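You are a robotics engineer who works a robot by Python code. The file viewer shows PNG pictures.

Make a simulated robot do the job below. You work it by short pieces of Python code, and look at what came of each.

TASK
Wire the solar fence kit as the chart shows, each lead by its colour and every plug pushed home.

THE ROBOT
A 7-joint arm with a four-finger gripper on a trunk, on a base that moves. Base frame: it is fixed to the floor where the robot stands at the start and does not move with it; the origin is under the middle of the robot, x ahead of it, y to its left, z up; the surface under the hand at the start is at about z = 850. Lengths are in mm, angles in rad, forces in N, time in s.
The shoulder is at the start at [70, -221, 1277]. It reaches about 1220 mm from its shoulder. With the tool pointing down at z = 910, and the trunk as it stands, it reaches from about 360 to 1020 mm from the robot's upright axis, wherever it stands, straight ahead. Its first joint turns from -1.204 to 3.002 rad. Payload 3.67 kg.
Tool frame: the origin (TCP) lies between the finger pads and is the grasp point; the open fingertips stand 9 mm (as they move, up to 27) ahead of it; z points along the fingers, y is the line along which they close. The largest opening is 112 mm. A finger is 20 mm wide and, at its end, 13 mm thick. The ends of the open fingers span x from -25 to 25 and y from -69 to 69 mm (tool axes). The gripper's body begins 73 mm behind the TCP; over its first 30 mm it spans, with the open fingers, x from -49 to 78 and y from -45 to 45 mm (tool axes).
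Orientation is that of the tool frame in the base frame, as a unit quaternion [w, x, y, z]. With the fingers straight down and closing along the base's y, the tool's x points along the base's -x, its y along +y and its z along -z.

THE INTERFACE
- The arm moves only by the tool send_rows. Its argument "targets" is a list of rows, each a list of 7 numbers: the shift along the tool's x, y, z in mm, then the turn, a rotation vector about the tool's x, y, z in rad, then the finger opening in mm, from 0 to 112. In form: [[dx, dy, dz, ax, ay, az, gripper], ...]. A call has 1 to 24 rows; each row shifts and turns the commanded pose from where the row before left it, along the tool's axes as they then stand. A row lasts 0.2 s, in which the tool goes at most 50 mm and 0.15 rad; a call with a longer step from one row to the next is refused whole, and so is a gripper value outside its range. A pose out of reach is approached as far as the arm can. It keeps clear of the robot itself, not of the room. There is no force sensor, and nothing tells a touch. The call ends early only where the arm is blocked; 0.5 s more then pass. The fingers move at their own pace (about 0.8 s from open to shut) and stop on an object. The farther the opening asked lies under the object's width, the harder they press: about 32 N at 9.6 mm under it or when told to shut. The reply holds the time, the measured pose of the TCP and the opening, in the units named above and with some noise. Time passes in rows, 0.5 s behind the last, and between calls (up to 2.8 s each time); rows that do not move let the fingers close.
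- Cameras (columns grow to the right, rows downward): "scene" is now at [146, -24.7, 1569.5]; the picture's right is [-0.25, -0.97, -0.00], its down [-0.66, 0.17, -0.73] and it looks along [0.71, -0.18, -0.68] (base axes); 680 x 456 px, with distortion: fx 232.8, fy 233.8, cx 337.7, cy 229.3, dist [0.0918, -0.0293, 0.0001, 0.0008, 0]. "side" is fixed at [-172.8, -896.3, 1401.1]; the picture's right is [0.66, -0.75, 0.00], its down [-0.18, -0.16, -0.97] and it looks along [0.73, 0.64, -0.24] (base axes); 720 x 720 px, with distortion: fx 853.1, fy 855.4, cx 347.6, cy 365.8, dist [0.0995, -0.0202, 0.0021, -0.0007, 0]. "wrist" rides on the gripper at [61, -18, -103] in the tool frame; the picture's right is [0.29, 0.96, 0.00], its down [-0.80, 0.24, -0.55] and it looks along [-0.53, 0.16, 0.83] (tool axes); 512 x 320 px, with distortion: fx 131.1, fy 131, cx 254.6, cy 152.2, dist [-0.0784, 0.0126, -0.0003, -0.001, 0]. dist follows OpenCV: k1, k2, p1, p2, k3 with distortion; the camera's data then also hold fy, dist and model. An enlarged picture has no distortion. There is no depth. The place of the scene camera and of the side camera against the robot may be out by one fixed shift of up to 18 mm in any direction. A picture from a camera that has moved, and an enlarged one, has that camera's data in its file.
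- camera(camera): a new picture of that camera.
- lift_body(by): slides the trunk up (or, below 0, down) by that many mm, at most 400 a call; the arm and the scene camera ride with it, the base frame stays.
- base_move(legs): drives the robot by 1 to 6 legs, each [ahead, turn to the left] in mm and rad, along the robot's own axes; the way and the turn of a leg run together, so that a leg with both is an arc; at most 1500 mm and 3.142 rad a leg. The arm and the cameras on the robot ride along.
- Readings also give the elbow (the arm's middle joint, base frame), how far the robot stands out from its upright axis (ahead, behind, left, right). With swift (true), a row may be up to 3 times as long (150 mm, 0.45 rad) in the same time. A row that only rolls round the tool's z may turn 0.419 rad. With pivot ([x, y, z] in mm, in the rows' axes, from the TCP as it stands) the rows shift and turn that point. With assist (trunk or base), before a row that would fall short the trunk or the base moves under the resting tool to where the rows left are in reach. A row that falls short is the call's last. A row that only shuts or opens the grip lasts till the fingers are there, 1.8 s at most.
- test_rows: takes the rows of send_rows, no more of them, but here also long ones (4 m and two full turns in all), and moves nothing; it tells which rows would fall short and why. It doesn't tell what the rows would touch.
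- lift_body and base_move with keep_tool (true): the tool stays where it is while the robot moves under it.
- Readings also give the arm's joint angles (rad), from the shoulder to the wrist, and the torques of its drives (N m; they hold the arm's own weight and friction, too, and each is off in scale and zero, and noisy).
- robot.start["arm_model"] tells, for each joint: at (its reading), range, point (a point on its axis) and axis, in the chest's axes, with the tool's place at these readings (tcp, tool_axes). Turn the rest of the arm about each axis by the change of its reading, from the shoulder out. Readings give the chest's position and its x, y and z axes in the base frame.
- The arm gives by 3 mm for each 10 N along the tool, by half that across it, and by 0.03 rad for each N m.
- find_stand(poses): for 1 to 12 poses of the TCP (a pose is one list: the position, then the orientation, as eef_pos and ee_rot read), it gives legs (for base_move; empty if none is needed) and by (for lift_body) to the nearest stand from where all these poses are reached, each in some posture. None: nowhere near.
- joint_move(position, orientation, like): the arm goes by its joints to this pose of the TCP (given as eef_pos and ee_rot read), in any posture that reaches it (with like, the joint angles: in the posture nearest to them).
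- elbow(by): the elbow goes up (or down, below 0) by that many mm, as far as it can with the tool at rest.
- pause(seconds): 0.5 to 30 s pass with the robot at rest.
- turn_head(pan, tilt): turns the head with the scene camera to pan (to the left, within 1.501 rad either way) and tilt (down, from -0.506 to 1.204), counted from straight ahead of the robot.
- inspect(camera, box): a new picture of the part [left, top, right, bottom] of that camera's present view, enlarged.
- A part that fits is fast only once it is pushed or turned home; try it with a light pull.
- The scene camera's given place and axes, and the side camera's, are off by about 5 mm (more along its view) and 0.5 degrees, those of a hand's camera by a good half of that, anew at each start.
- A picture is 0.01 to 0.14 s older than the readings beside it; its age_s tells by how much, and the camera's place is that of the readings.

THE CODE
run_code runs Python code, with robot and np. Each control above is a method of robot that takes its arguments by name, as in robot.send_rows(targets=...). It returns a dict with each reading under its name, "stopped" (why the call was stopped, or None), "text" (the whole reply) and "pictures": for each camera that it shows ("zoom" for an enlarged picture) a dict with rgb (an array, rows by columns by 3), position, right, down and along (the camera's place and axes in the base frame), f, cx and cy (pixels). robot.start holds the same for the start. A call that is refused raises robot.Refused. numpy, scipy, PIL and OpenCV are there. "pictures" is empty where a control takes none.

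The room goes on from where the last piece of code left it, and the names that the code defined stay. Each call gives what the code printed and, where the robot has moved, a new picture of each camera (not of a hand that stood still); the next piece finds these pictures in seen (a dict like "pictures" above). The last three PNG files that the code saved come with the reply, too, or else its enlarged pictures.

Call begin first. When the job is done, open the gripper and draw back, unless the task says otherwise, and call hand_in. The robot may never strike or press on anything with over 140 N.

Request:
begin()

```text
The code runs in /workdir/runs/start0.
clock: 0.0
eef_pos: [606.9, 63.1, 1291.3]
ee_rot: [0.0, -0.001, 1.0, 0.0]
width: 112.0
joint angles: [2.735, 0.059, 0.66, 1.874, -0.347, -0.998, 0.798]
joint torques: [33.4, 9.89, 5.89, -12.69, 0.07, -0.16, 0.1]
elbow: [303.2, -228.8, 1746.7]
trunk travel left (down, up): [-725.0, 115.0]
robot x, y, heading: [0.2, -2.2, 0.002]
stands out: [675.0, 280.0, 300.0, 316.0]
chest position: [-0.1, -0.2, 1276.9]
chest axes: [[1.0, 0.0, -0.0001], [0.0, 1.0, 0.0002], [0.0001, -0.0002, 1.0]]
head pan, tilt: [-0.25, 0.747]
at 0 s; pictures: scene, wrist, side
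```

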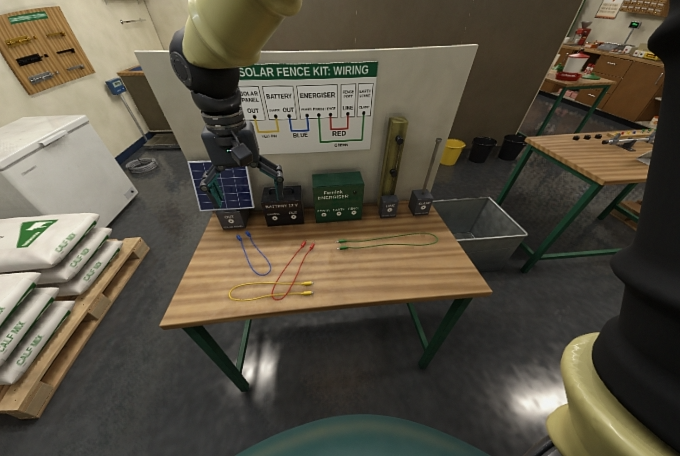

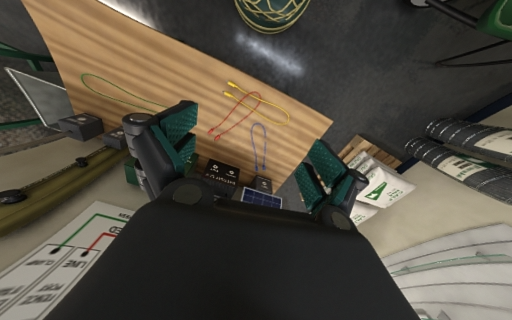

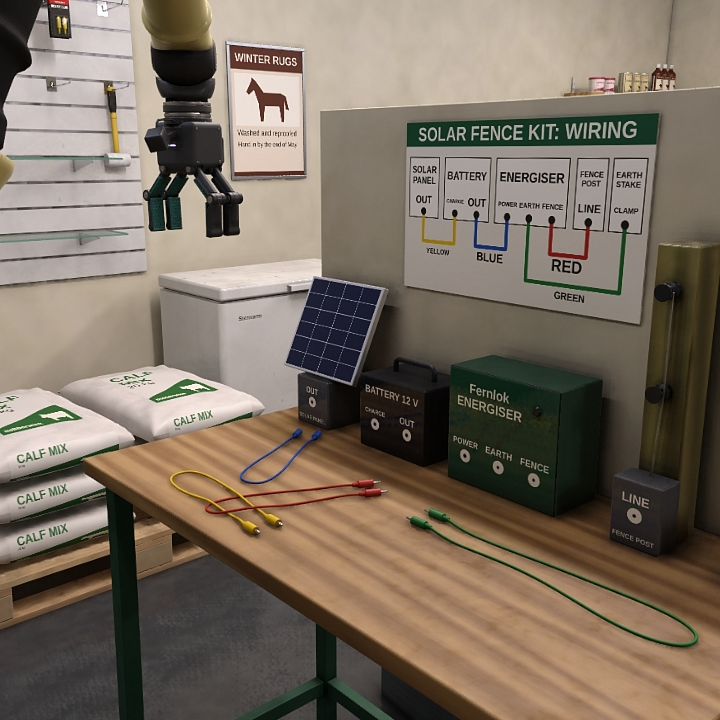

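```python
import numpy as np, cv2, json
from PIL import Image
print({k:(v if k not in('pictures',) else None) for k,v in robot.start.items()})
for k,v in robot.start['pictures'].items():
    print(k,{a:b for a,b in v.items() if a!='rgb'})
r=robot.inspect(camera='side',box=[400,110,670,330])
Image.fromarray(r['pictures']['zoom']['rgb']).save('a.png')
r=robot.inspect(camera='scene',box=[190,150,450,320])
Image.fromarray(r['pictures']['zoom']['rgb']).save('b.png')
print({a:b for a,b in r['pictures']['zoom'].items() if a!='rgb'}, r['pictures']['zoom']['rgb'].shape)
r=robot.inspect(camera='side',box=[160,360,460,560])
Image.fromarray(r['pictures']['zoom']['rgb']).save('c.png')
```

```text
{'stopped': None, 'text': 'clock: 0.0\neef_pos: [606.9, 63.1, 1291.3]\nee_rot: [0.0, -0.001, 1.0, 0.0]\nwidth: 112.0\njoint angles: [2.735, 0.059, 0.66, 1.874, -0.347, -0.998, 0.798]\njoint torques: [33.4, 9.89, 5.89, -12.69, 0.07, -0.16, 0.1]\nelbow: [303.2, -228.8, 1746.7]\ntrunk travel left (down, up): [-725.0, 115.0]\nrobot x, y, heading: [0.2, -2.2, 0.002]\nstands out: [675.0, 280.0, 300.0, 316.0]\nchest position: [-0.1, -0.2, 1276.9]\nchest axes: [[1.0, 0.0, -0.0001], [0.0, 1.0, 0.0002], [0.0001, -0.0002, 1.0]]\nhead pan, tilt: [-0.25, 0.747]', 'clock': 0.0, 'eef_pos': [606.9, 63.1, 1291.3], 'ee_rot': [0.0, -0.001, 1.0, 0.0], 'width': 112.0, 'joint angles': [2.735, 0.059, 0.66, 1.874, -0.347, -0.998, 0.798], 'joint torques': [33.4, 9.89, 5.89, -12.69, 0.07, -0.16, 0.1], 'elbow': [303.2, -228.8, 1746.7], 'trunk travel left (down, up)': [-725.0, 115.0], 'robot x, y, heading': [0.2, -2.2, 0.002], 'stands out': [675.0, 280.0, 300.0, 316.0], 'chest position': [-0.1, -0.2, 1276.9], 'chest axes': [[1.0, 0.0, -0.0001], [0.0, 1.0, 0.0002], [0.0001, -0.0002, 1.0]], 'head pan, tilt': [-0.25, 0.747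], 'pictures': None, 'arm_model': {'at': [2.73441, 0.05917, 0.65956, 1.87501, -0.34662, -0.9985, 0.79709], 'range': [[-1.15192, 2.96706], [-0.40143, 2.56563], [-2.56563, 2.56563], [0.03491, 2.51327], [-2.86234, 2.86234], [-2.00713, 2.00713], [-3.00197, 3.00197]], 'point': [[69.8, -135.9, 0.1], [69.8, -221.2, 0.1], [131.5, -230.4, 143.1], [302.4, -229.5, 466.6], [414.5, -132.5, 412.4], [606.4, 63.7, 235.6], [606.4, 63.7, 180.6]], 'axis': [[0.0, -1.0, 0.0002], [0.9183, -0.0001, -0.3959], [0.3952, -0.0589, 0.9167], [-0.5442, 0.789, 0.2853], [0.5878, 0.6012, -0.5414], [0.7152, -0.6989, 0.0004], [0.0004, -0.0002, -1.0]], 'slides': [False, False, False, False, False, False, False], 'tcp': [606.5, 63.7, 14.1], 'tool_axes': [[-1.0, 0.0001, -0.0004], [0.0001, 1.0, -0.0002], [0.0004, -0.0002, -1.0]]}}
scene {'position': array([ 146. ,  -24.7, 1569.5]), 'right': array([-2.465e-01, -9.692e-01, -1.000e-04]), 'down': array([-0.6581,  0.1675, -0.7341]), 'along': array([ 0.7115, -0.1808, -0.679 ]), 'f': 232.8, 'cx': 337.7, 'cy': 229.3, 'fy': 233.8, 'dist': array([ 0.0918, -0.0293,  0.0001,  0.0008,  0.    ]), 'model': 'radial', 'age_s': 0.041}
wrist {'position': array([ 545. ,   44.8, 1394. ]), 'right': array([-2.887e-01,  9.574e-01,  2.000e-04]), 'down': array([0.7973, 0.2404, 0.5538]), 'along': array([ 0.5301,  0.16  , -0.8327]), 'f': 131.1, 'cx': 254.6, 'cy': 152.2, 'fy': 131.0, 'dist': array([-0.0784,  0.0126, -0.0003, -0.001 ,  0.    ]), 'model': 'radial', 'age_s': 0.027}
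side {'position': array([-172.8, -896.3, 1401.1]), 'right': array([ 0.6565, -0.7543,  0.    ]), 'down': array([-0.1839, -0.16  , -0.9698]), 'along': array([ 0.7316,  0.6367, -0.2438]), 'f': 853.1, 'cx': 347.6, 'cy': 365.8, 'fy': 855.4, 'dist': array([ 0.0995, -0.0202,  0.0021, -0.0007,  0.    ]), 'model': 'radial', 'age_s': 0.033}
{'position': array([ 146. ,  -24.7, 1569.5]), 'right': array([-2.465e-01, -9.692e-01, -1.000e-04]), 'down': array([-0.6581,  0.1675, -0.7341]), 'along': array([ 0.7115, -0.1808, -0.679 ]), 'f': 624.4, 'cx': 384.7, 'cy': 213.0, 'age_s': 0.041} (455, 680, 3)
at 0 s; pictures: a.png, b.png, c.png
```

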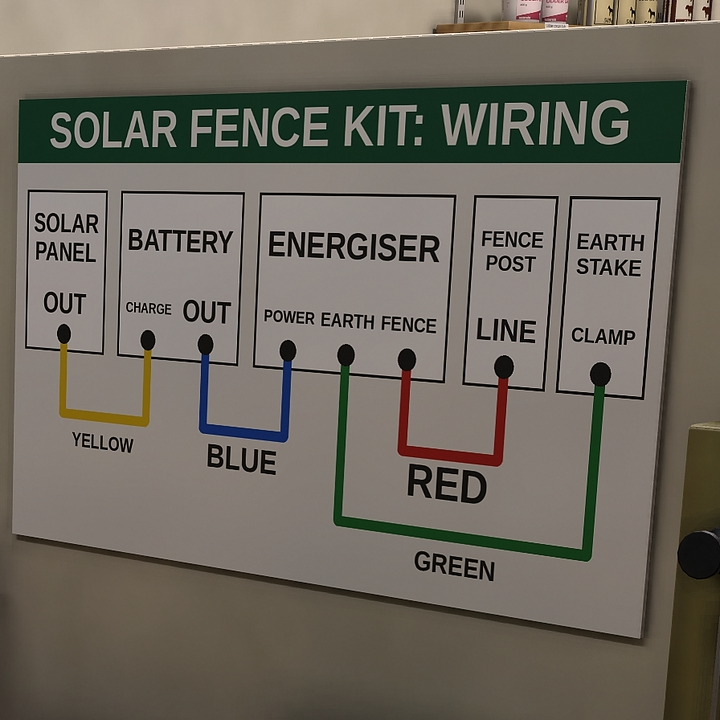

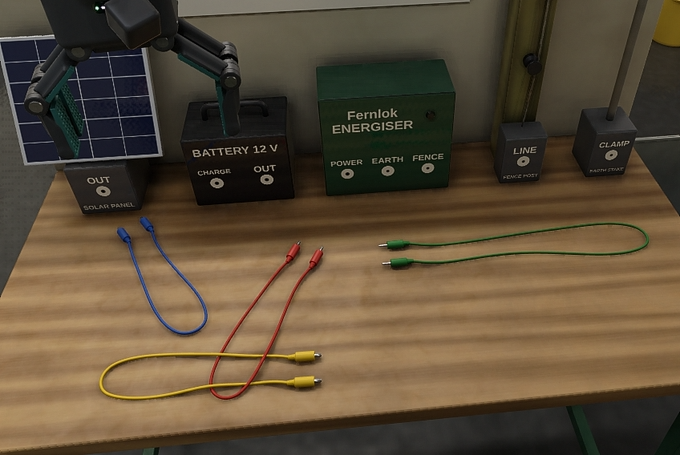

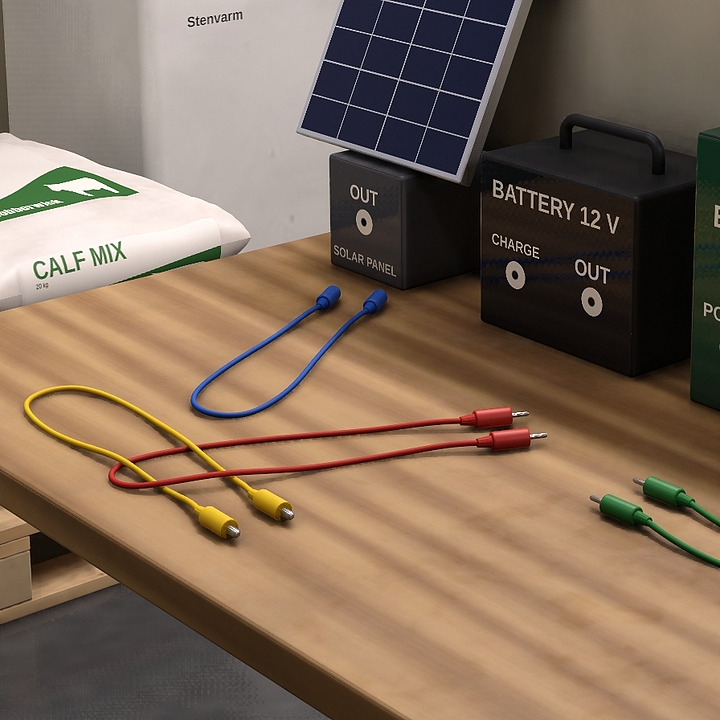

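```python
from scipy.spatial.transform import Rotation as Rot
np.set_printoptions(precision=3,suppress=True,linewidth=150)
def ray(p,u,v):
    fy=p.get('fy',p['f'])
    K=np.array([[p['f'],0,p['cx']],[0,fy,p['cy']],[0,0,1.]])
    if 'dist' in p and p['dist'] is not None:
        x,y=cv2.undistortPointsIter(np.array([[[u,v]]],float),K,np.array(p['dist'],float),None,None,(3,100,1e-9))[0,0]
    else: x,y=(u-p['cx'])/p['f'],(v-p['cy'])/fy
    d=x*np.array(p['right'])+y*np.array(p['down'])+np.array(p['along'])
    return np.array(p['position'],float),d/np.linalg.norm(d)
def proj(p,P):
    P=np.atleast_2d(np.array(P,float))-p['position']
    c=np.stack([P@p['right'],P@p['down'],P@p['along']],1)
    x=c[:,0]/c[:,2];y=c[:,1]/c[:,2]
    if 'dist' in p and p['dist'] is not None:
        k1,k2,p1,p2,k3=p['dist'];r2=x*x+y*y;s=1+k1*r2+k2*r2**2+k3*r2**3
        x,y=x*s+2*p1*x*y+p2*(r2+2*x*x),y*s+p1*(r2+2*y*y)+2*p2*x*y
    return np.stack([x*p['f']+p['cx'],y*p.get('fy',p['f'])+p['cy']],1).squeeze()
def onz(p,u,v,z):
    o,d=ray(p,u,v);return o+d*(z-o[2])/d[2]
def tri(rays):
    A=np.zeros((3,3));b=np.zeros(3)
    for o,d in rays:
        M=np.eye(3)-np.outer(d,d);A+=M;b+=M@o
    P=np.linalg.solve(A,b)
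    return P,[float(np.linalg.norm(np.cross(P-o,d))) for o,d in rays]
Z={}
def zoom(cam,box,name):
    r=robot.inspect(camera=cam,box=[int(b) for b in box]);p=r['pictures']['zoom'];Z[name]=p
    Image.fromarray(p['rgb']).save(name+'.png');return p
zoom('scene',[210,190,330,270],'s1');zoom('scene',[310,180,440,260],'s2');zoom('scene',[220,240,340,320],'s3')
```

```text
at 0 s; pictures: s1.png, s2.png, s3.png
```

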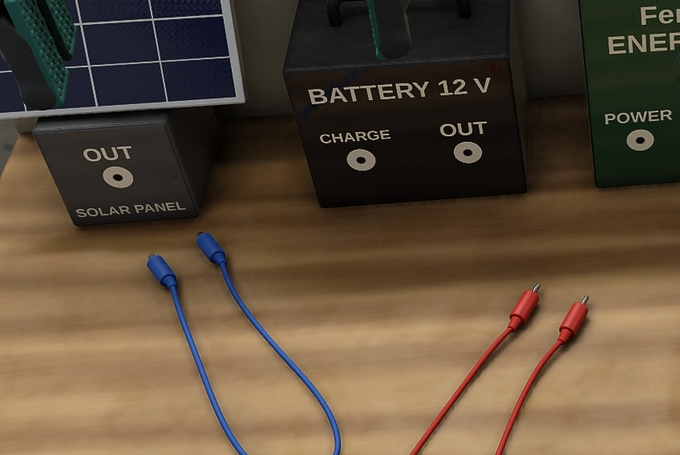

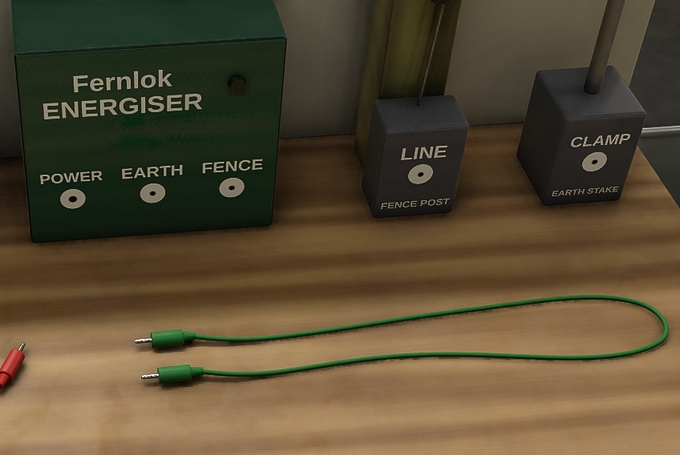

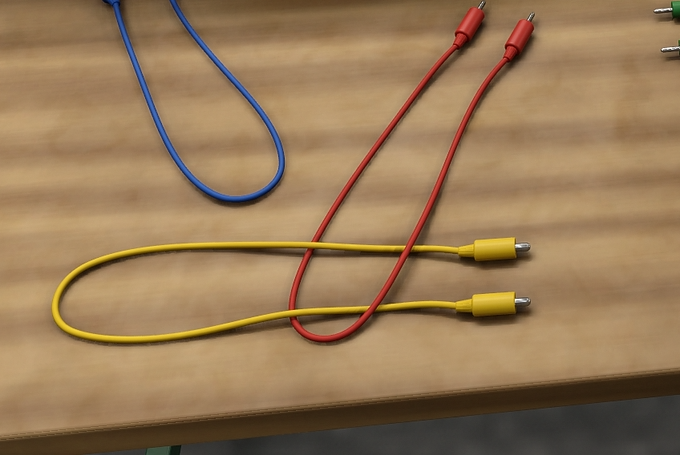

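```python
zoom('side',[270,350,440,480],'d1');zoom('side',[400,410,690,570],'d2');zoom('side',[170,450,300,550],'d3')
```

```text
at 0 s; pictures: d1.png, d2.png, d3.png
```

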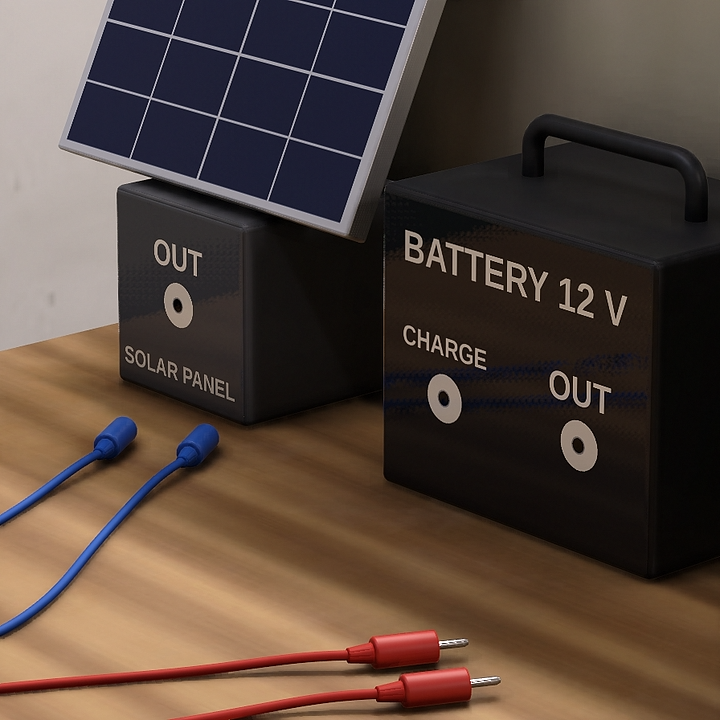

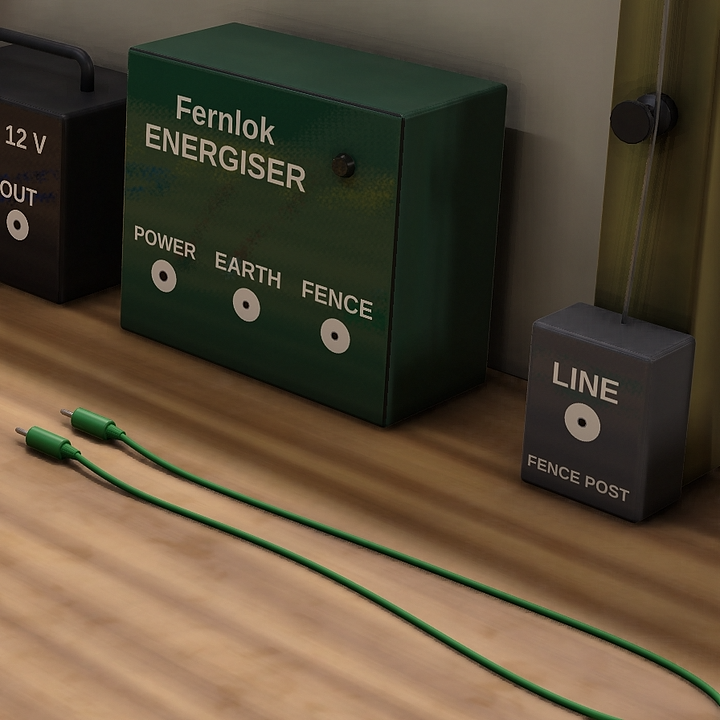

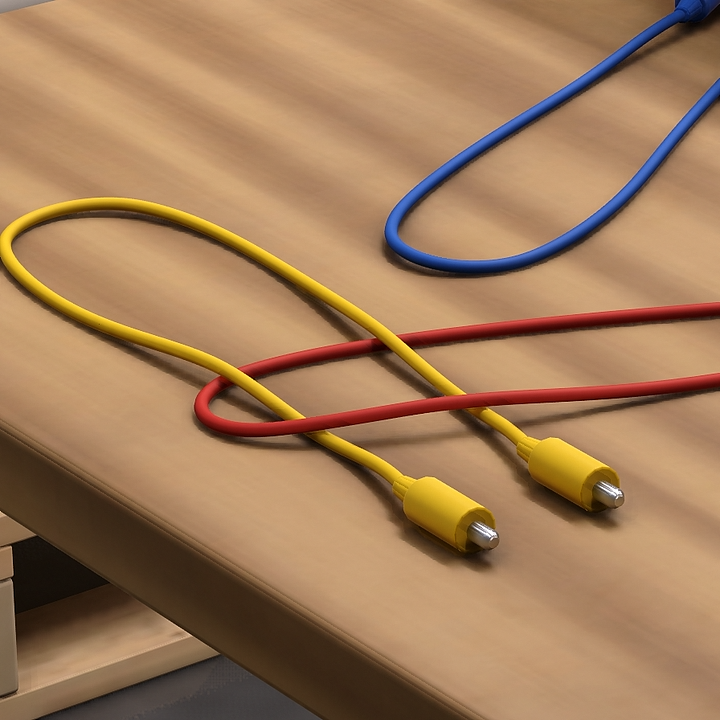

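```python
pairs={'solar':(('s1',117.5,177),('d1',178,305)),'charge':(('s1',361,160),('d1',444,398)),'bout':(('s1',467.5,152),('d1',578.5,445)),
'power':(('s2',72.5,198.5),('d2',163,276)),'earth':(('s2',152.5,193),('d2',246,305)),'fence':(('s2',231.5,187.5),('d2',334.5,335.5)),'line':(('s2',420.5,174),('d2',582,422)),
'panel_r':(('s1',245,102),('d1',349,235)),'sol_top_l':(('s1',33,128),('d1',118,189)),'sol_bot_r':(('s1',198,217),('d1',243,424)),'bat_top_l':(('s1',284,70),('d1',386,190)),'bat_bot_r':(('s1',526,192),('d1',650,577)),'bat_top_r':(('s1',522,58),('d1',657,262)),
'en_top_l':(('s2',15,55),('d2',129,49)),'en_top_r':(('s2',286,38),('d2',402,117)),'en_bot_r':(('s2',272,225),('d2',385,426)),'en_bot_l':(('s2',32,241),('d2',121,328)),
'red1tip':(('s1',538,284),('d1',468,642)),'red2tip':(('s1',587,296),('d1',500,680)),'red1rear':(('s1',518,317),('d1',374,651)),'red1front':(('s1',532,294),('d1',437,645)),
'g1tip':(('s2',135,341),('d2',61,411)),'g2tip':(('s2',141,377),('d2',16,429)),
'y1tip':(('s3',530,246),('d3',619,499)),'y2tip':(('s3',530,301),('d3',494,541)),
'b1':(('s1',162,269),('d1',117,437)),'b2':(('s1',209,247),('d1',199,444))}
T0={}
for k,(a,b) in pairs.items():
    P,e=tri([ray(Z[a[0]],*a[1:]),ray(Z[b[0]],*b[1:])]);T0[k]=P;print(k,P.round(1),np.round(e,1))
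print('clamp',onz(Z['s2'],595,161,T0['line'][2]))
zoom('side',[120,90,270,250],'g1');zoom('scene',[185,110,300,215],'g2')
```

```text
solar [1002.5  225.7  915. ] [6.1 6.1]
charge [980.4  46.7 912.7] [6.1 6.1]
bout [970.8 -33.7 911.8] [6. 6.]
power [ 954.  -166.3  910.3] [5.6 5.6]
earth [ 945.5 -234.3  909.5] [5.7 5.7]
fence [ 936.3 -302.1  909.3] [5.7 5.7]
line [ 914.6 -467.8  908.1] [5.5 5.5]
panel_r [1002.3  120.3  967.3] [6.8 6.8]
sol_top_l [1012.   271.6  962.3] [4.7 4.7]
sol_bot_r [996.3 178.9 868.5] [5.7 5.7]
bat_top_l [989.   86.1 997.7] [5.1 5.1]
bat_bot_r [967.4 -74.  864.5] [5.9 5.9]
bat_top_r [ 955.1  -83.1 1003.1] [6. 6.]
en_top_l [ 961.6 -129.  1054.9] [6.5 6.5]
en_top_r [ 933.6 -339.1 1054.2] [6.1 6.1]
en_bot_r [ 932.4 -340.9  862.4] [6. 6.]
en_bot_l [ 961.9 -129.7  862.8] [5. 5.]
red1tip [857.  -67.3 868.4] [5.1 5.1]
red2tip [ 835.8 -100.3  868.2] [4.9 4.9]
red1rear [824.3 -47.9 870.2] [4.1 4.1]
red1front [846.1 -61.2 869.3] [4.5 4.5]
g1tip [ 816.1 -186.4  867.6] [4.4 4.4]
g2tip [ 777.3 -181.6  867.6] [4.4 4.4]
y1tip [635.2 -62.5 869.3] [3.2 3.2]
y2tip [596.9 -55.7 869. ] [2.9 2.9]
b1 [937.3 201.9 872.7] [5.1 5.1]
b2 [955.7 168.9 871.5] [5.8 5.8]
clamp [ 886.297 -618.816  908.112]
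at 0 s; pictures: g1.png, g2.png
```

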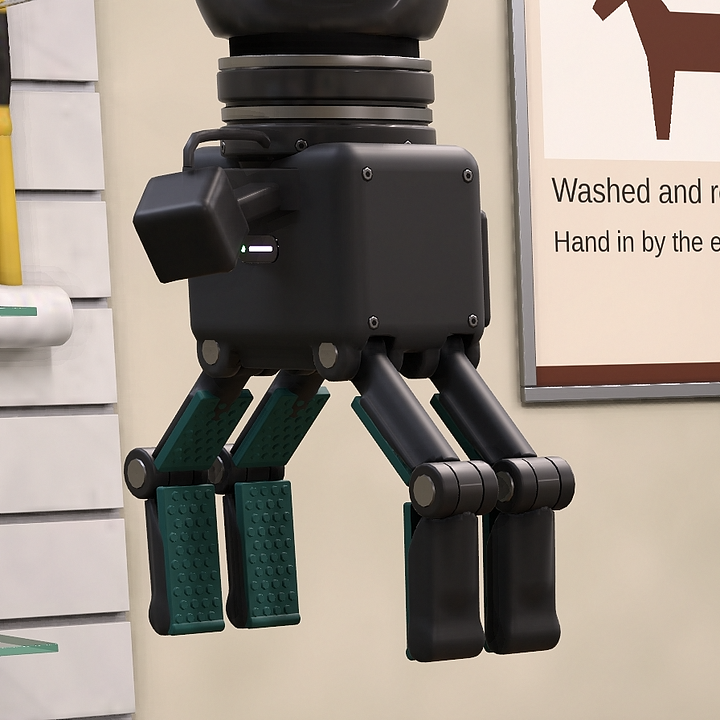

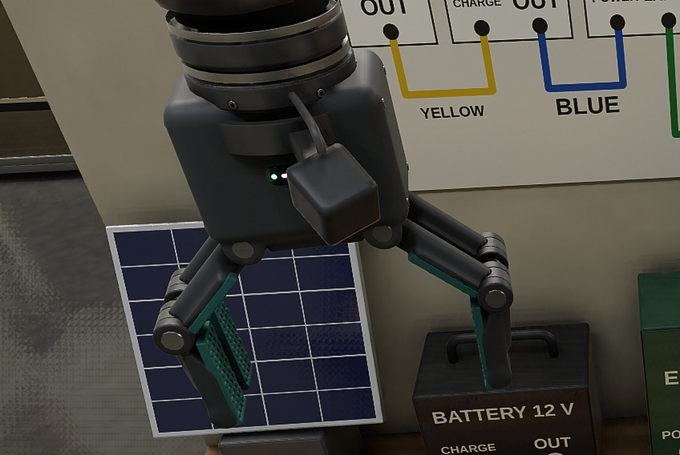

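```python
sc=robot.start['pictures']['scene']
for uv in [(161,324),(492,291),(212,217),(437,205)]: print(onz(sc,*uv,862))
for uv in [(244,390),(424,367)]: print('leg',onz(sc,*uv,0))
def q2R(q): return Rot.from_quat([q[1],q[2],q[3],q[0]]).as_matrix()
def R2q(R):
    q=Rot.from_matrix(R).as_quat();return [float(q[3]),float(q[0]),float(q[1]),float(q[2])]
R0=np.diag([-1.,1,-1])
def Rt(yaw,tilt=0,roll=0):
    # yaw: heading of tool -x ; tilt>0: fingers point forward ; roll about heading axis
    return Rot.from_euler('z',yaw).as_matrix()@Rot.from_euler('x',roll).as_matrix()@Rot.from_euler('y',-tilt).as_matrix()@R0
print(Rt(0,0.1))
poses=[list(T0['solar']+[-40,5,15])+R2q(Rt(-.126,.1)),[846,-614,920]+R2q(Rt(-.126,.1)),[597,-20,880]+R2q(Rt(-1.7,.1)),[790,-230,880]+R2q(Rt(1.45,.1))]
print(robot.find_stand(poses=[[float(x) for x in p] for p in poses])['text'])
```

```text
[613.252 406.467 862.   ]
[ 462.173 -643.215  862.   ]
[1112.163  331.175  862.   ]
[ 937.164 -732.669  862.   ]
leg [649.677 385.646   0.   ]
leg [ 502.957 -643.199    0.   ]
[[-0.995  0.     0.1  ]
 [ 0.     1.     0.   ]
 [-0.1    0.    -0.995]]
legs: [[225.0, 0.0]]
by: 0.0
at 0 s; pictures: scene, wrist, side
```

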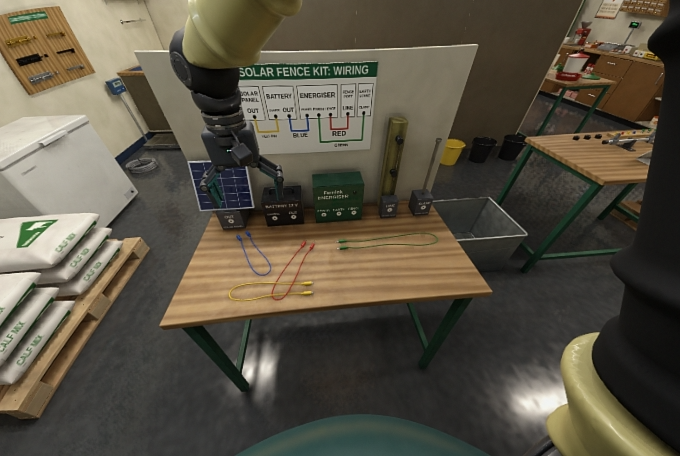

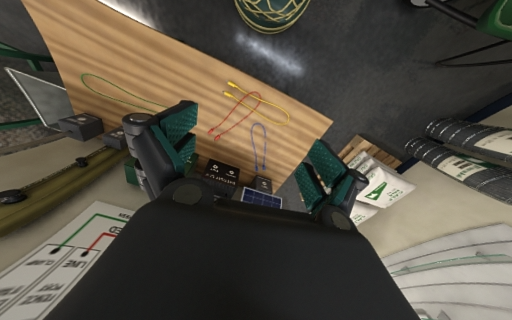

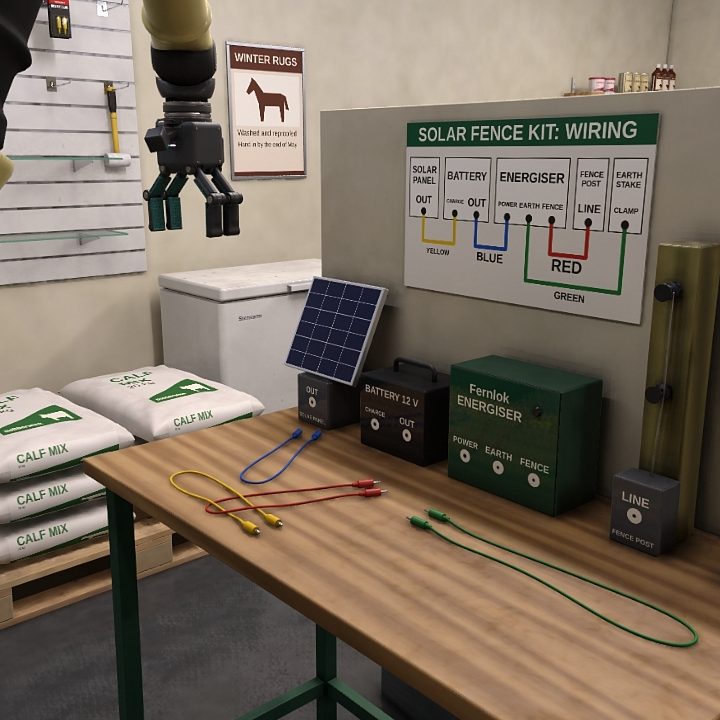

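```python
AM=robot.start['arm_model']
from scipy.optimize import least_squares
def fk(q,chest=np.array([0,0,1277.]),Rc=np.eye(3)):
    R=np.eye(3);t=np.zeros(3);pts=[]
    for i in range(7):
        a=np.array(AM['axis'][i],float);a/=np.linalg.norm(a);p=np.array(AM['point'][i])
        pts.append(chest+Rc@(R@p+t))
        Ri=Rot.from_rotvec(a*(q[i]-AM['at'][i])).as_matrix()
        t=R@(p-Ri@p)+t;R=R@Ri
    return chest+Rc@(R@np.array(AM['tcp'])+t),Rc@R@np.array(AM['tool_axes']).T,np.array(pts)
lo,hi=np.array(AM['range']).T
def ik(P,R,q0,chest):
    def f(q):
        p,r,_=fk(q,chest);return np.r_[(p-P),200*Rot.from_matrix(r@R.T).as_rotvec(),0.3*(q-q0)]
    s=least_squares(f,np.clip(q0,lo+.04,hi-.04),bounds=(lo+.03,hi-.03));return s.x,np.linalg.norm(s.fun[:6])
q0=np.array(AM['at'])
for bx in (130,170,210):
  print(bx)
  for p in poses+[[940,195,880]+R2q(Rt(.35,.1))]:
    q,e=ik(np.array(p[:3]),q2R(p[3:]),q0,np.array([bx,0,1277.]));print(q,round(e,1),fk(q,np.array([bx,0,1277.]))[2][3].round())
```

```text
130
[ 1.989 -0.371  0.441  1.154 -0.456 -0.789  0.947] 0.0 [ 651.  -18. 1441.]
[ 2.299  0.806  0.     1.603 -0.861 -0.608  0.185] 0.0 [ 493. -596. 1490.]
[ 2.326 -0.371  0.339  2.26  -0.775 -0.106  2.972] 4.1 [ 573.  -21. 1581.]
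[ 2.13   0.517  0.359  1.971 -1.21  -0.511 -0.528] 0.0 [ 607. -467. 1491.]
[ 1.946 -0.274  0.492  1.281 -0.617 -0.667  0.557] 0.0 [ 673.  -64. 1429.]
170
[ 2.049 -0.371  0.467  1.285 -0.485 -0.722  1.016] 0.0 [ 680.  -17. 1468.]
[ 2.374  0.812 -0.088  1.7   -0.892 -0.553  0.209] 0.0 [ 513. -601. 1508.]
[ 2.326 -0.371  0.395  2.34   1.468  0.13   0.772] 0.0 [ 612.  -19. 1581.]
[ 2.171  0.495  0.299  2.066 -1.291 -0.442 -0.423] 0.0 [ 641. -459. 1510.]
[ 2.004 -0.292  0.485  1.401 -0.621 -0.594  0.618] 0.0 [ 701.  -55. 1455.]
210
[ 2.1   -0.371  0.496  1.401 -0.527 -0.664  1.094] 0.0 [ 709.  -16. 1491.]
[ 2.443  0.809 -0.18   1.79  -0.917 -0.495  0.225] 0.0 [ 535. -602. 1525.]
[ 2.318 -0.371  0.447  2.409  1.122  0.19   1.16 ] 0.0 [ 653.  -18. 1578.]
[ 2.209  0.457  0.234  2.157 -1.401 -0.363 -0.288] 0.0 [ 679. -443. 1529.]
[ 2.059 -0.32   0.479  1.509 -0.617 -0.523  0.674] 0.0 [ 726.  -42. 1477.]
at 0 s; pictures: none, as the robot has not moved
```

```python
r=robot.base_move(legs=[[160,0]]);print(r['text'])
S={}
def upd(r):
    S['r']=r;S['p']=np.array(r['eef_pos'],float);S['R']=q2R(r['ee_rot']);S['w']=r['width']
    if r.get('stopped'): print('STOPPED',r['stopped'])
    return r
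upd(r)
r=robot.send_rows(targets=[[0,0,0,0,0,0,112]]);print(r['text'],r.keys())
r=robot.camera(camera='wrist');print(r['text'],r.keys())
```

```text
clock: 1.7
eef_pos: [769.9, 62.0, 1290.2]
ee_rot: [-0.001, 0.001, 1.0, 0.0]
width: 112.0
joint angles: [2.735, 0.059, 0.66, 1.874, -0.347, -0.998, 0.798]
joint torques: [34.53, 10.28, 7.36, -12.55, 0.31, -0.29, 0.08]
elbow: [461.0, -229.8, 1742.3]
trunk travel left (down, up): [-725.0, 115.0]
robot x, y, heading: [159.0, -2.6, -0.002]
stands out: [677.0, 280.0, 300.0, 316.0]
chest position: [162.0, -0.5, 1277.2]
chest axes: [[1.0, -0.0025, -0.0014], [0.0025, 1.0, 0.0002], [0.0014, -0.0002, 1.0]]
head pan, tilt: [-0.25, 0.747]
clock: 2.2
eef_pos: [767.2, 62.0, 1290.6]
ee_rot: [0.0, 0.0, 1.0, 0.0]
width: 112.0
joint angles: [2.735, 0.059, 0.66, 1.874, -0.347, -0.998, 0.798]
joint torques: [33.33, 9.43, 6.4, -13.11, 0.19, -0.25, 0.06]
elbow: [460.7, -231.8, 1744.7]
joints allow a turn about the tool's z of: [1.396, -4.538]
trunk travel left (down, up): [-725.0, 115.0]
robot x, y, heading: [162.8, -0.2, 0.0]
stands out: [675.0, 280.0, 300.0, 316.0]
chest position: [160.9, 0.3, 1277.1]
chest axes: [[1.0, -0.0025, -0.0005], [0.0025, 1.0, 0.0002], [0.0005, -0.0002, 1.0]]
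head pan, tilt: [-0.25, 0.747] dict_keys(['stopped', 'text', 'clock', 'eef_pos', 'ee_rot', 'width', 'joint angles', 'joint torques', 'elbow', "joints allow a turn about the tool's z of", 'trunk travel left (down, up)', 'robot x, y, heading', 'stands out', 'chest position', 'chest axes', 'head pan, tilt', 'pictures'])
taken dict_keys(['stopped', 'text', 'taken', 'pictures'])
at 2 s; pictures: scene, wrist, side
```

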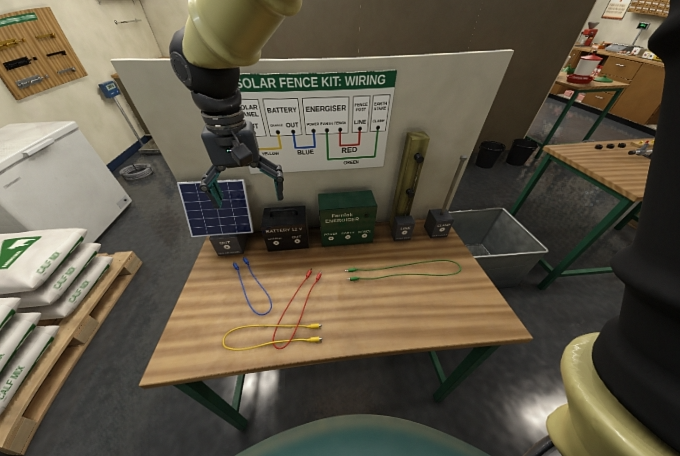

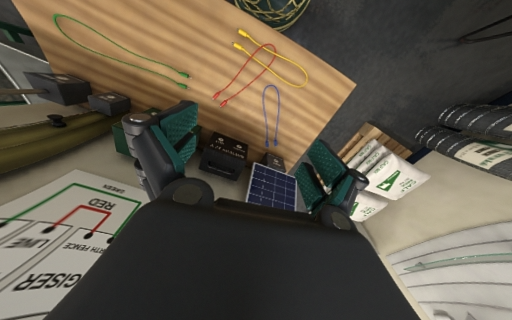

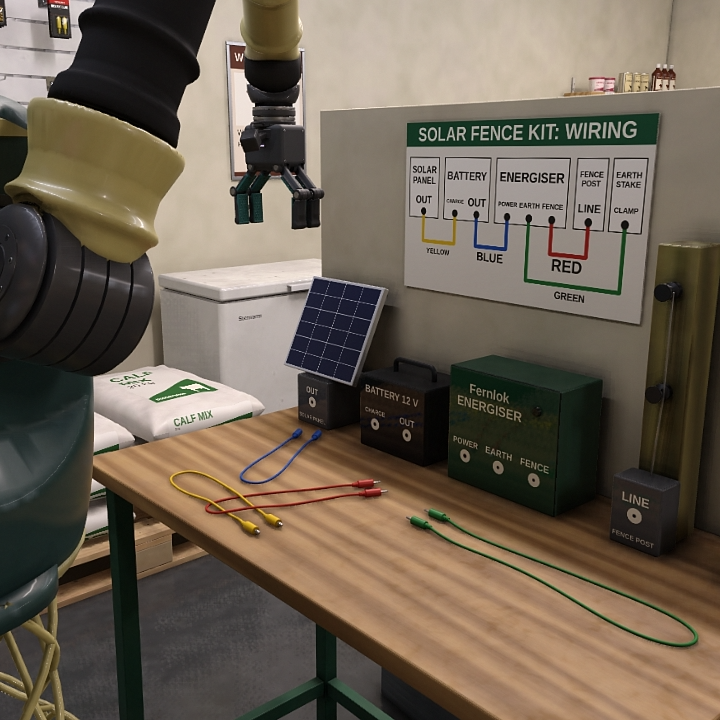

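```python
import time
G={'g':112}
def read(n=1):
    ps=[];qs=[]
    for i in range(n):
        r=robot.send_rows(targets=[[0,0,0,0,0,0,G['g']]]);upd(r);ps.append(S['p']);qs.append(S['R'])
    S['p']=np.mean(ps,0);S['R']=Rot.from_matrix(qs).mean().as_matrix();S['sd']=np.std(ps,0)
    return S['p'],S['R']
read(6);print(S['p'],S['sd'],Rot.from_matrix(S['R']@R0.T).as_rotvec())
C={'p':S['p'].copy(),'R':S['R'].copy()}   # tracked commanded pose
def mkrows(way,step,astep,g):
    p,R=C['p'].copy(),C['R'].copy();rows=[];ends=[]
    for P,Rn in way:
        P=np.array(P,float);Rn=R if Rn is None else Rn
        rv=Rot.from_matrix(R.T@Rn).as_rotvec();d=P-p
        n=int(max(1,np.ceil(np.linalg.norm(d)/step),np.ceil(np.linalg.norm(rv)/astep)))
        for i in range(n):
            rows.append([float(x) for x in np.r_[R.T@d/n,rv/n,g]]);p=p+d/n;R=R@Rot.from_rotvec(rv/n).as_matrix();ends.append((p.copy(),R.copy()))
    return rows,ends
def path(way,step=25,astep=0.1,g=None,quiet=False):
    if g is not None: G['g']=g
    rows,ends=mkrows(way,step,astep,G['g'])
    for i in range(0,len(rows),24):
        r=upd(robot.send_rows(targets=rows[i:i+24]));C['p'],C['R']=ends[min(i+23,len(rows)-1)]
        e=S['p']-C['p'];ea=Rot.from_matrix(S['R']@C['R'].T).as_rotvec()
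        if r['stopped'] or np.linalg.norm(e)>12:
            print('SHORT',r['text']);C['p'],C['R']=S['p'].copy(),S['R'].copy();raise RuntimeError('short')
    if not quiet: print('at',S['p'],'err',e,ea,'w',S['w'],'q',r['joint angles'],'chest',r['chest position'])
    return r
def goto(P,R=None,**k): return path([(P,R)],**k)
def grip(g,n=1):
    G['g']=g;r=upd(robot.send_rows(targets=[[0,0,0,0,0,0,g]]*n));print('w',S['w']);return r
def zoomat(cam,P,mm,name,pic=None):
    p=pic or robot.camera(camera=cam)['pictures'][cam]
    H,W=p['rgb'].shape[:2];u,v=proj(p,P);d=(np.array(P)-p['position'])@p['along']
    h=max(mm/d*p['f']/2,H/12);w=h*W/H
    u=np.clip(u,w,W-w);v=np.clip(v,h,H-h)
    return zoom(cam,[round(u-w),round(v-h),round(u+w),round(v+h)],name)
goto([700,-150,1340],Rt(-0.864),g=15)
read(3)
p=zoomat('side',S['p']+[0,0,70],260,'g1');pose_g1=(S['p'].copy(),S['R'].copy())
zoom('wrist',[130,60,390,230],'w')
```

```text
[ 766.733   62.    1290.8  ] [0.047 0.    0.   ] [ 0.     0.    -0.002]
at [ 699.4 -151.8 1340.2] err [-0.6 -1.8  0.2] [ 0.001 -0.003  0.001] w 15.6 q [2.962, 0.433, 0.489, 2.119, -0.522, -1.119, 1.566] chest [160.0, -0.6, 1276.8]
at 9 s; pictures: scene, wrist, side, g1.png, w.png
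```

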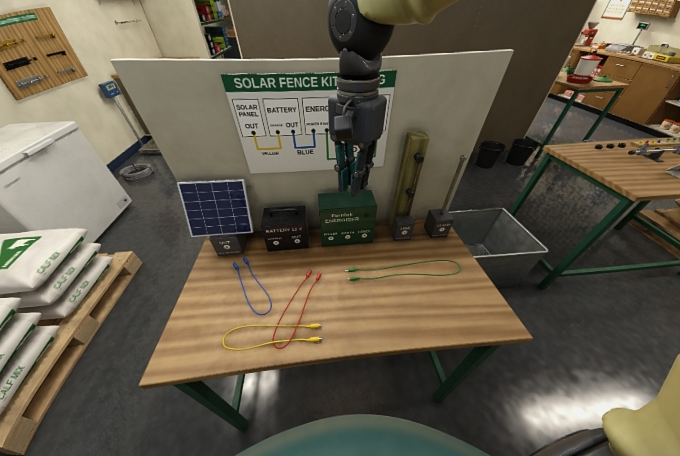

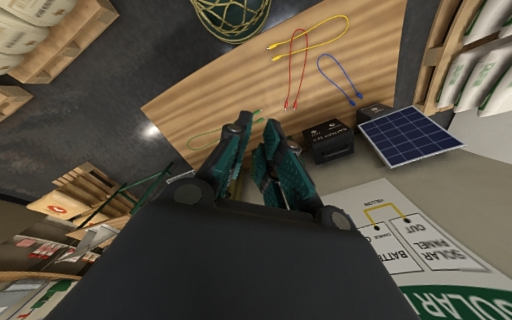

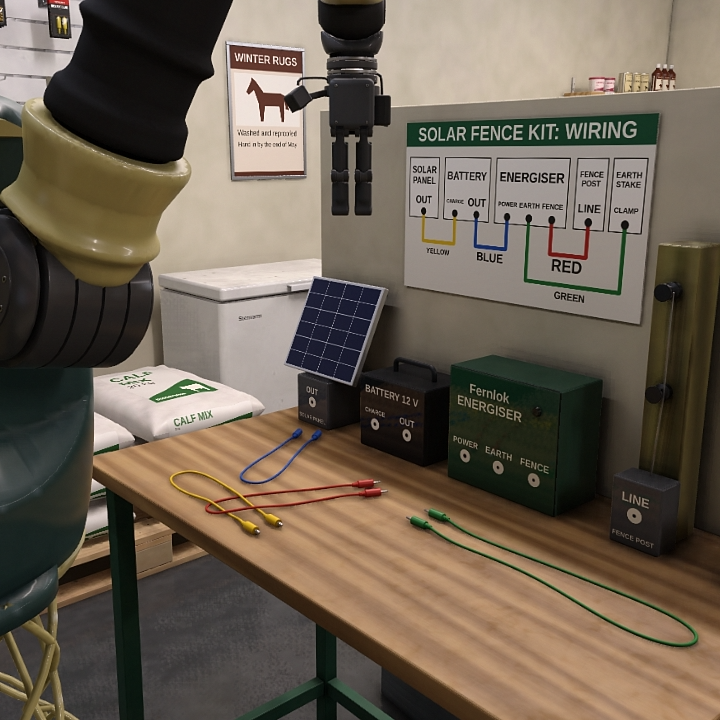

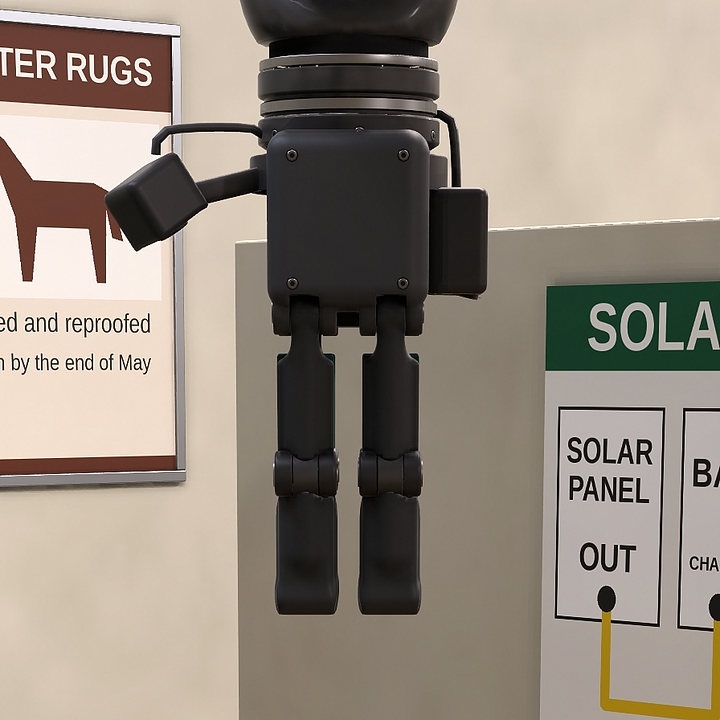

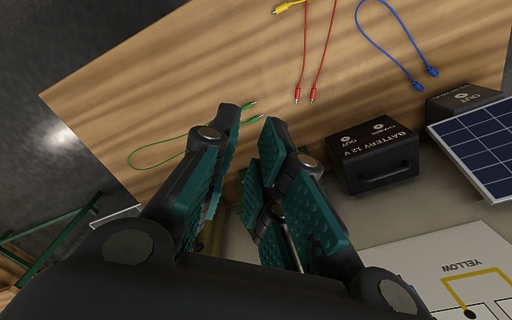

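```python
T0['clamp']=np.array([893,-619,908.])
names=['solar','charge','bout','power','earth','fence','line','clamp']
SK={k:T0[k]+[0,0,-8] for k in names}
goto([760,-160,1100],Rt(-0.126,0.3),g=112,step=35)
goto([800,-170,1000],Rt(-0.126,0.3),step=35)
read(2)
w=robot.camera(camera='wrist')['pictures']['wrist']
print({k:proj(w,SK[k]).round() for k in names})
for k in ['power','earth','fence']: zoomat('wrist',SK[k],50,'w'+k,w)
```

```text
at [ 763.9 -159.4 1097.7] err [ 3.9  0.6 -2.3] [-0.003  0.006 -0.   ] w 112.1 q [2.594, 0.372, 0.408, 2.299, -1.44, -0.588, 1.552] chest [160.3, -0.8, 1277.4]
at [ 801.6 -170.7 1003.6] err [ 1.6 -0.7  3.6] [-0.003  0.004  0.   ] w 112.1 q [2.4, 0.312, 0.346, 2.21, -1.702, -0.497, 1.751] chest [160.1, -0.7, 1277.4]
{'solar': array([377., 190.]), 'charge': array([328., 178.]), 'bout': array([301., 172.]), 'power': array([249., 159.]), 'earth': array([220., 151.]), 'fence': array([189., 144.]), 'line': array([112., 124.]), 'clamp': array([ 25., 102.])}
at 15 s; pictures: scene, wrist, side, wpower.png, wearth.png, wfence.png
```

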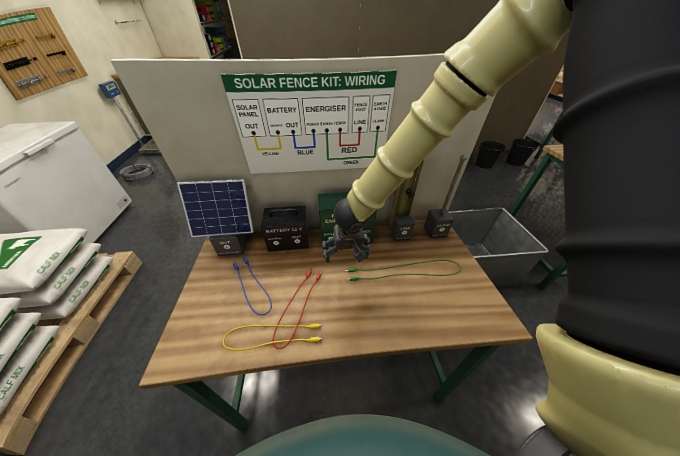

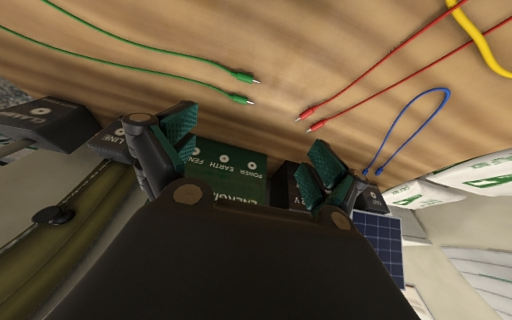

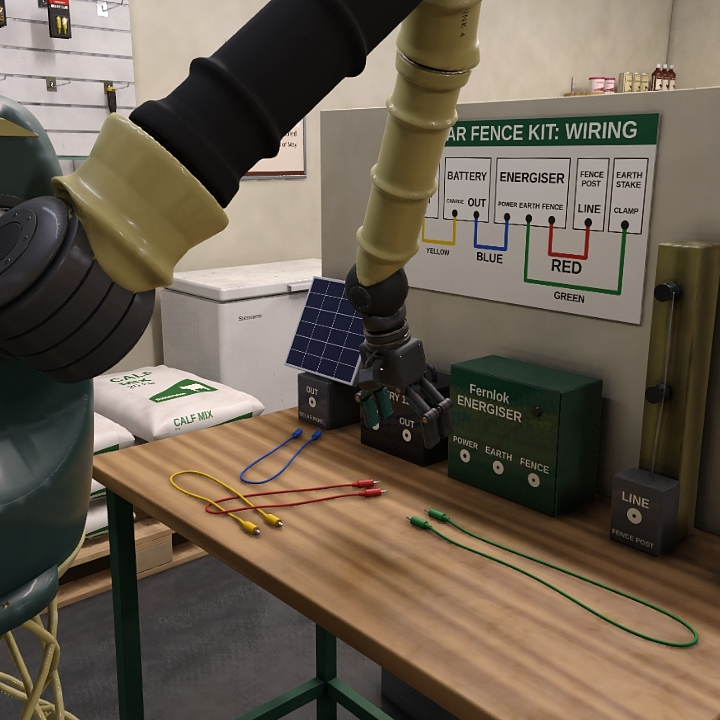

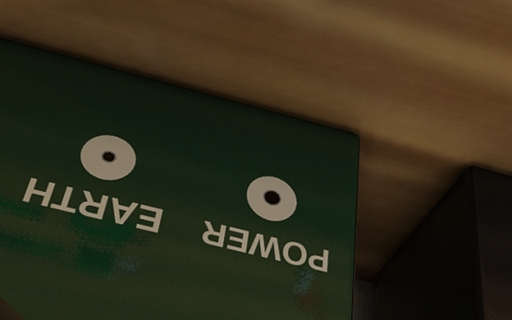

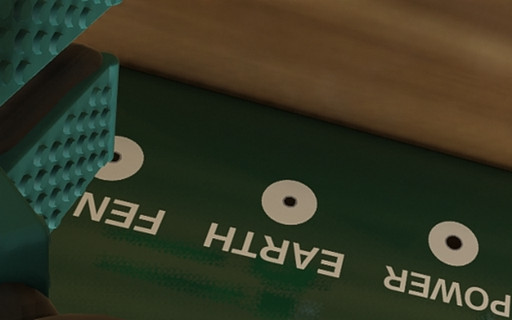

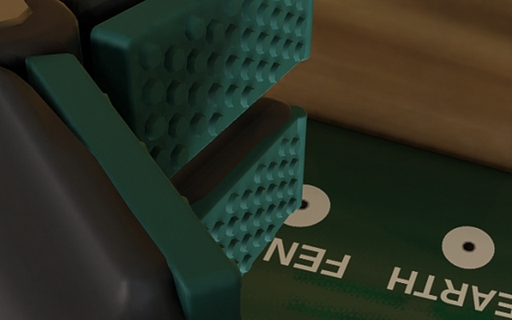

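```python
print(S['p'],C['p'])
from skimage import measure as _m
```

```text
[ 801.95 -170.4  1003.55] [ 800. -170. 1000.]
Traceback (most recent call last):
  File "code10", line 3, in <module>
    from skimage import measure as _m
ModuleNotFoundError: No module named 'skimage'
at 15 s; pictures: none, as the robot has not moved
```

```python
def sync(): C['p'],C['R']=S['p'].copy(),S['R'].copy()
def fine(P,R,tol=0.35,n=4,verbose=False):
    P=np.array(P,float)
    for i in range(n):
        e=P-S['p'];ea=np.linalg.norm(Rot.from_matrix(R@S['R'].T).as_rotvec())
        if verbose: print(i,e,round(ea,4))
        if np.linalg.norm(e)<tol and ea<0.004: break
        sync();path([(P,R)],step=10,quiet=True);read(1)
    sync()
    return P-S['p']
print(fine([800,-170,1000],Rt(-.126,.3),verbose=True))
for d in [[1,0,0],[0,1,0],[0,0,1],[-1,-1,-1],[5,0,0],[-5,0,0],[0,0,-10],[0,0,10]]:
    p0=S['p'].copy();sync();goto(p0+d,None,quiet=True);a=S['p']-p0;read(1);b=S['p']-p0;read(1);print(d,a,b,S['p']-p0)
```

```text
0 [-1.95  0.4  -3.55] 0.0054
1 [ 0.3 -0.2  3.1] 0.0076
2 [ 1.   1.9 -0.1] 0.0045
3 [-0.6 -0.7  0.8] 0.0067
[-0.2  0.   0. ]
[1, 0, 0] [0.1 0.8 0. ] [-0.1  0.9  0.1] [-0.1  0.9  0. ]
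[0, 1, 0] [0.1 1.1 0.9] [0.1 1.  0.9] [0.1 1.  0.9]
[0, 0, 1] [0. 0. 0.] [0. 0. 0.] [0. 0. 0.]
[-1, -1, -1] [-0.3 -1.3 -0.8] [-0.2 -1.2 -0.8] [-0.2 -1.4 -0.7]
[5, 0, 0] [ 4.2  0.8 -1.8] [ 4.3  0.8 -1.8] [ 4.1  0.8 -1.7]
[-5, 0, 0] [-2.5 -0.6  1.1] [-2.4 -1.1  1. ] [-2.4 -1.   0.9]
[0, 0, -10] [-1.9 -0.6 -9. ] [-1.5 -0.8 -9.4] [-1.5 -0.7 -9.3]
[0, 0, 10] [0.9 1.2 9.6] [1.1 0.8 9.1] [0.9 0.8 9.3]
at 28 s; pictures: scene, wrist, side
```

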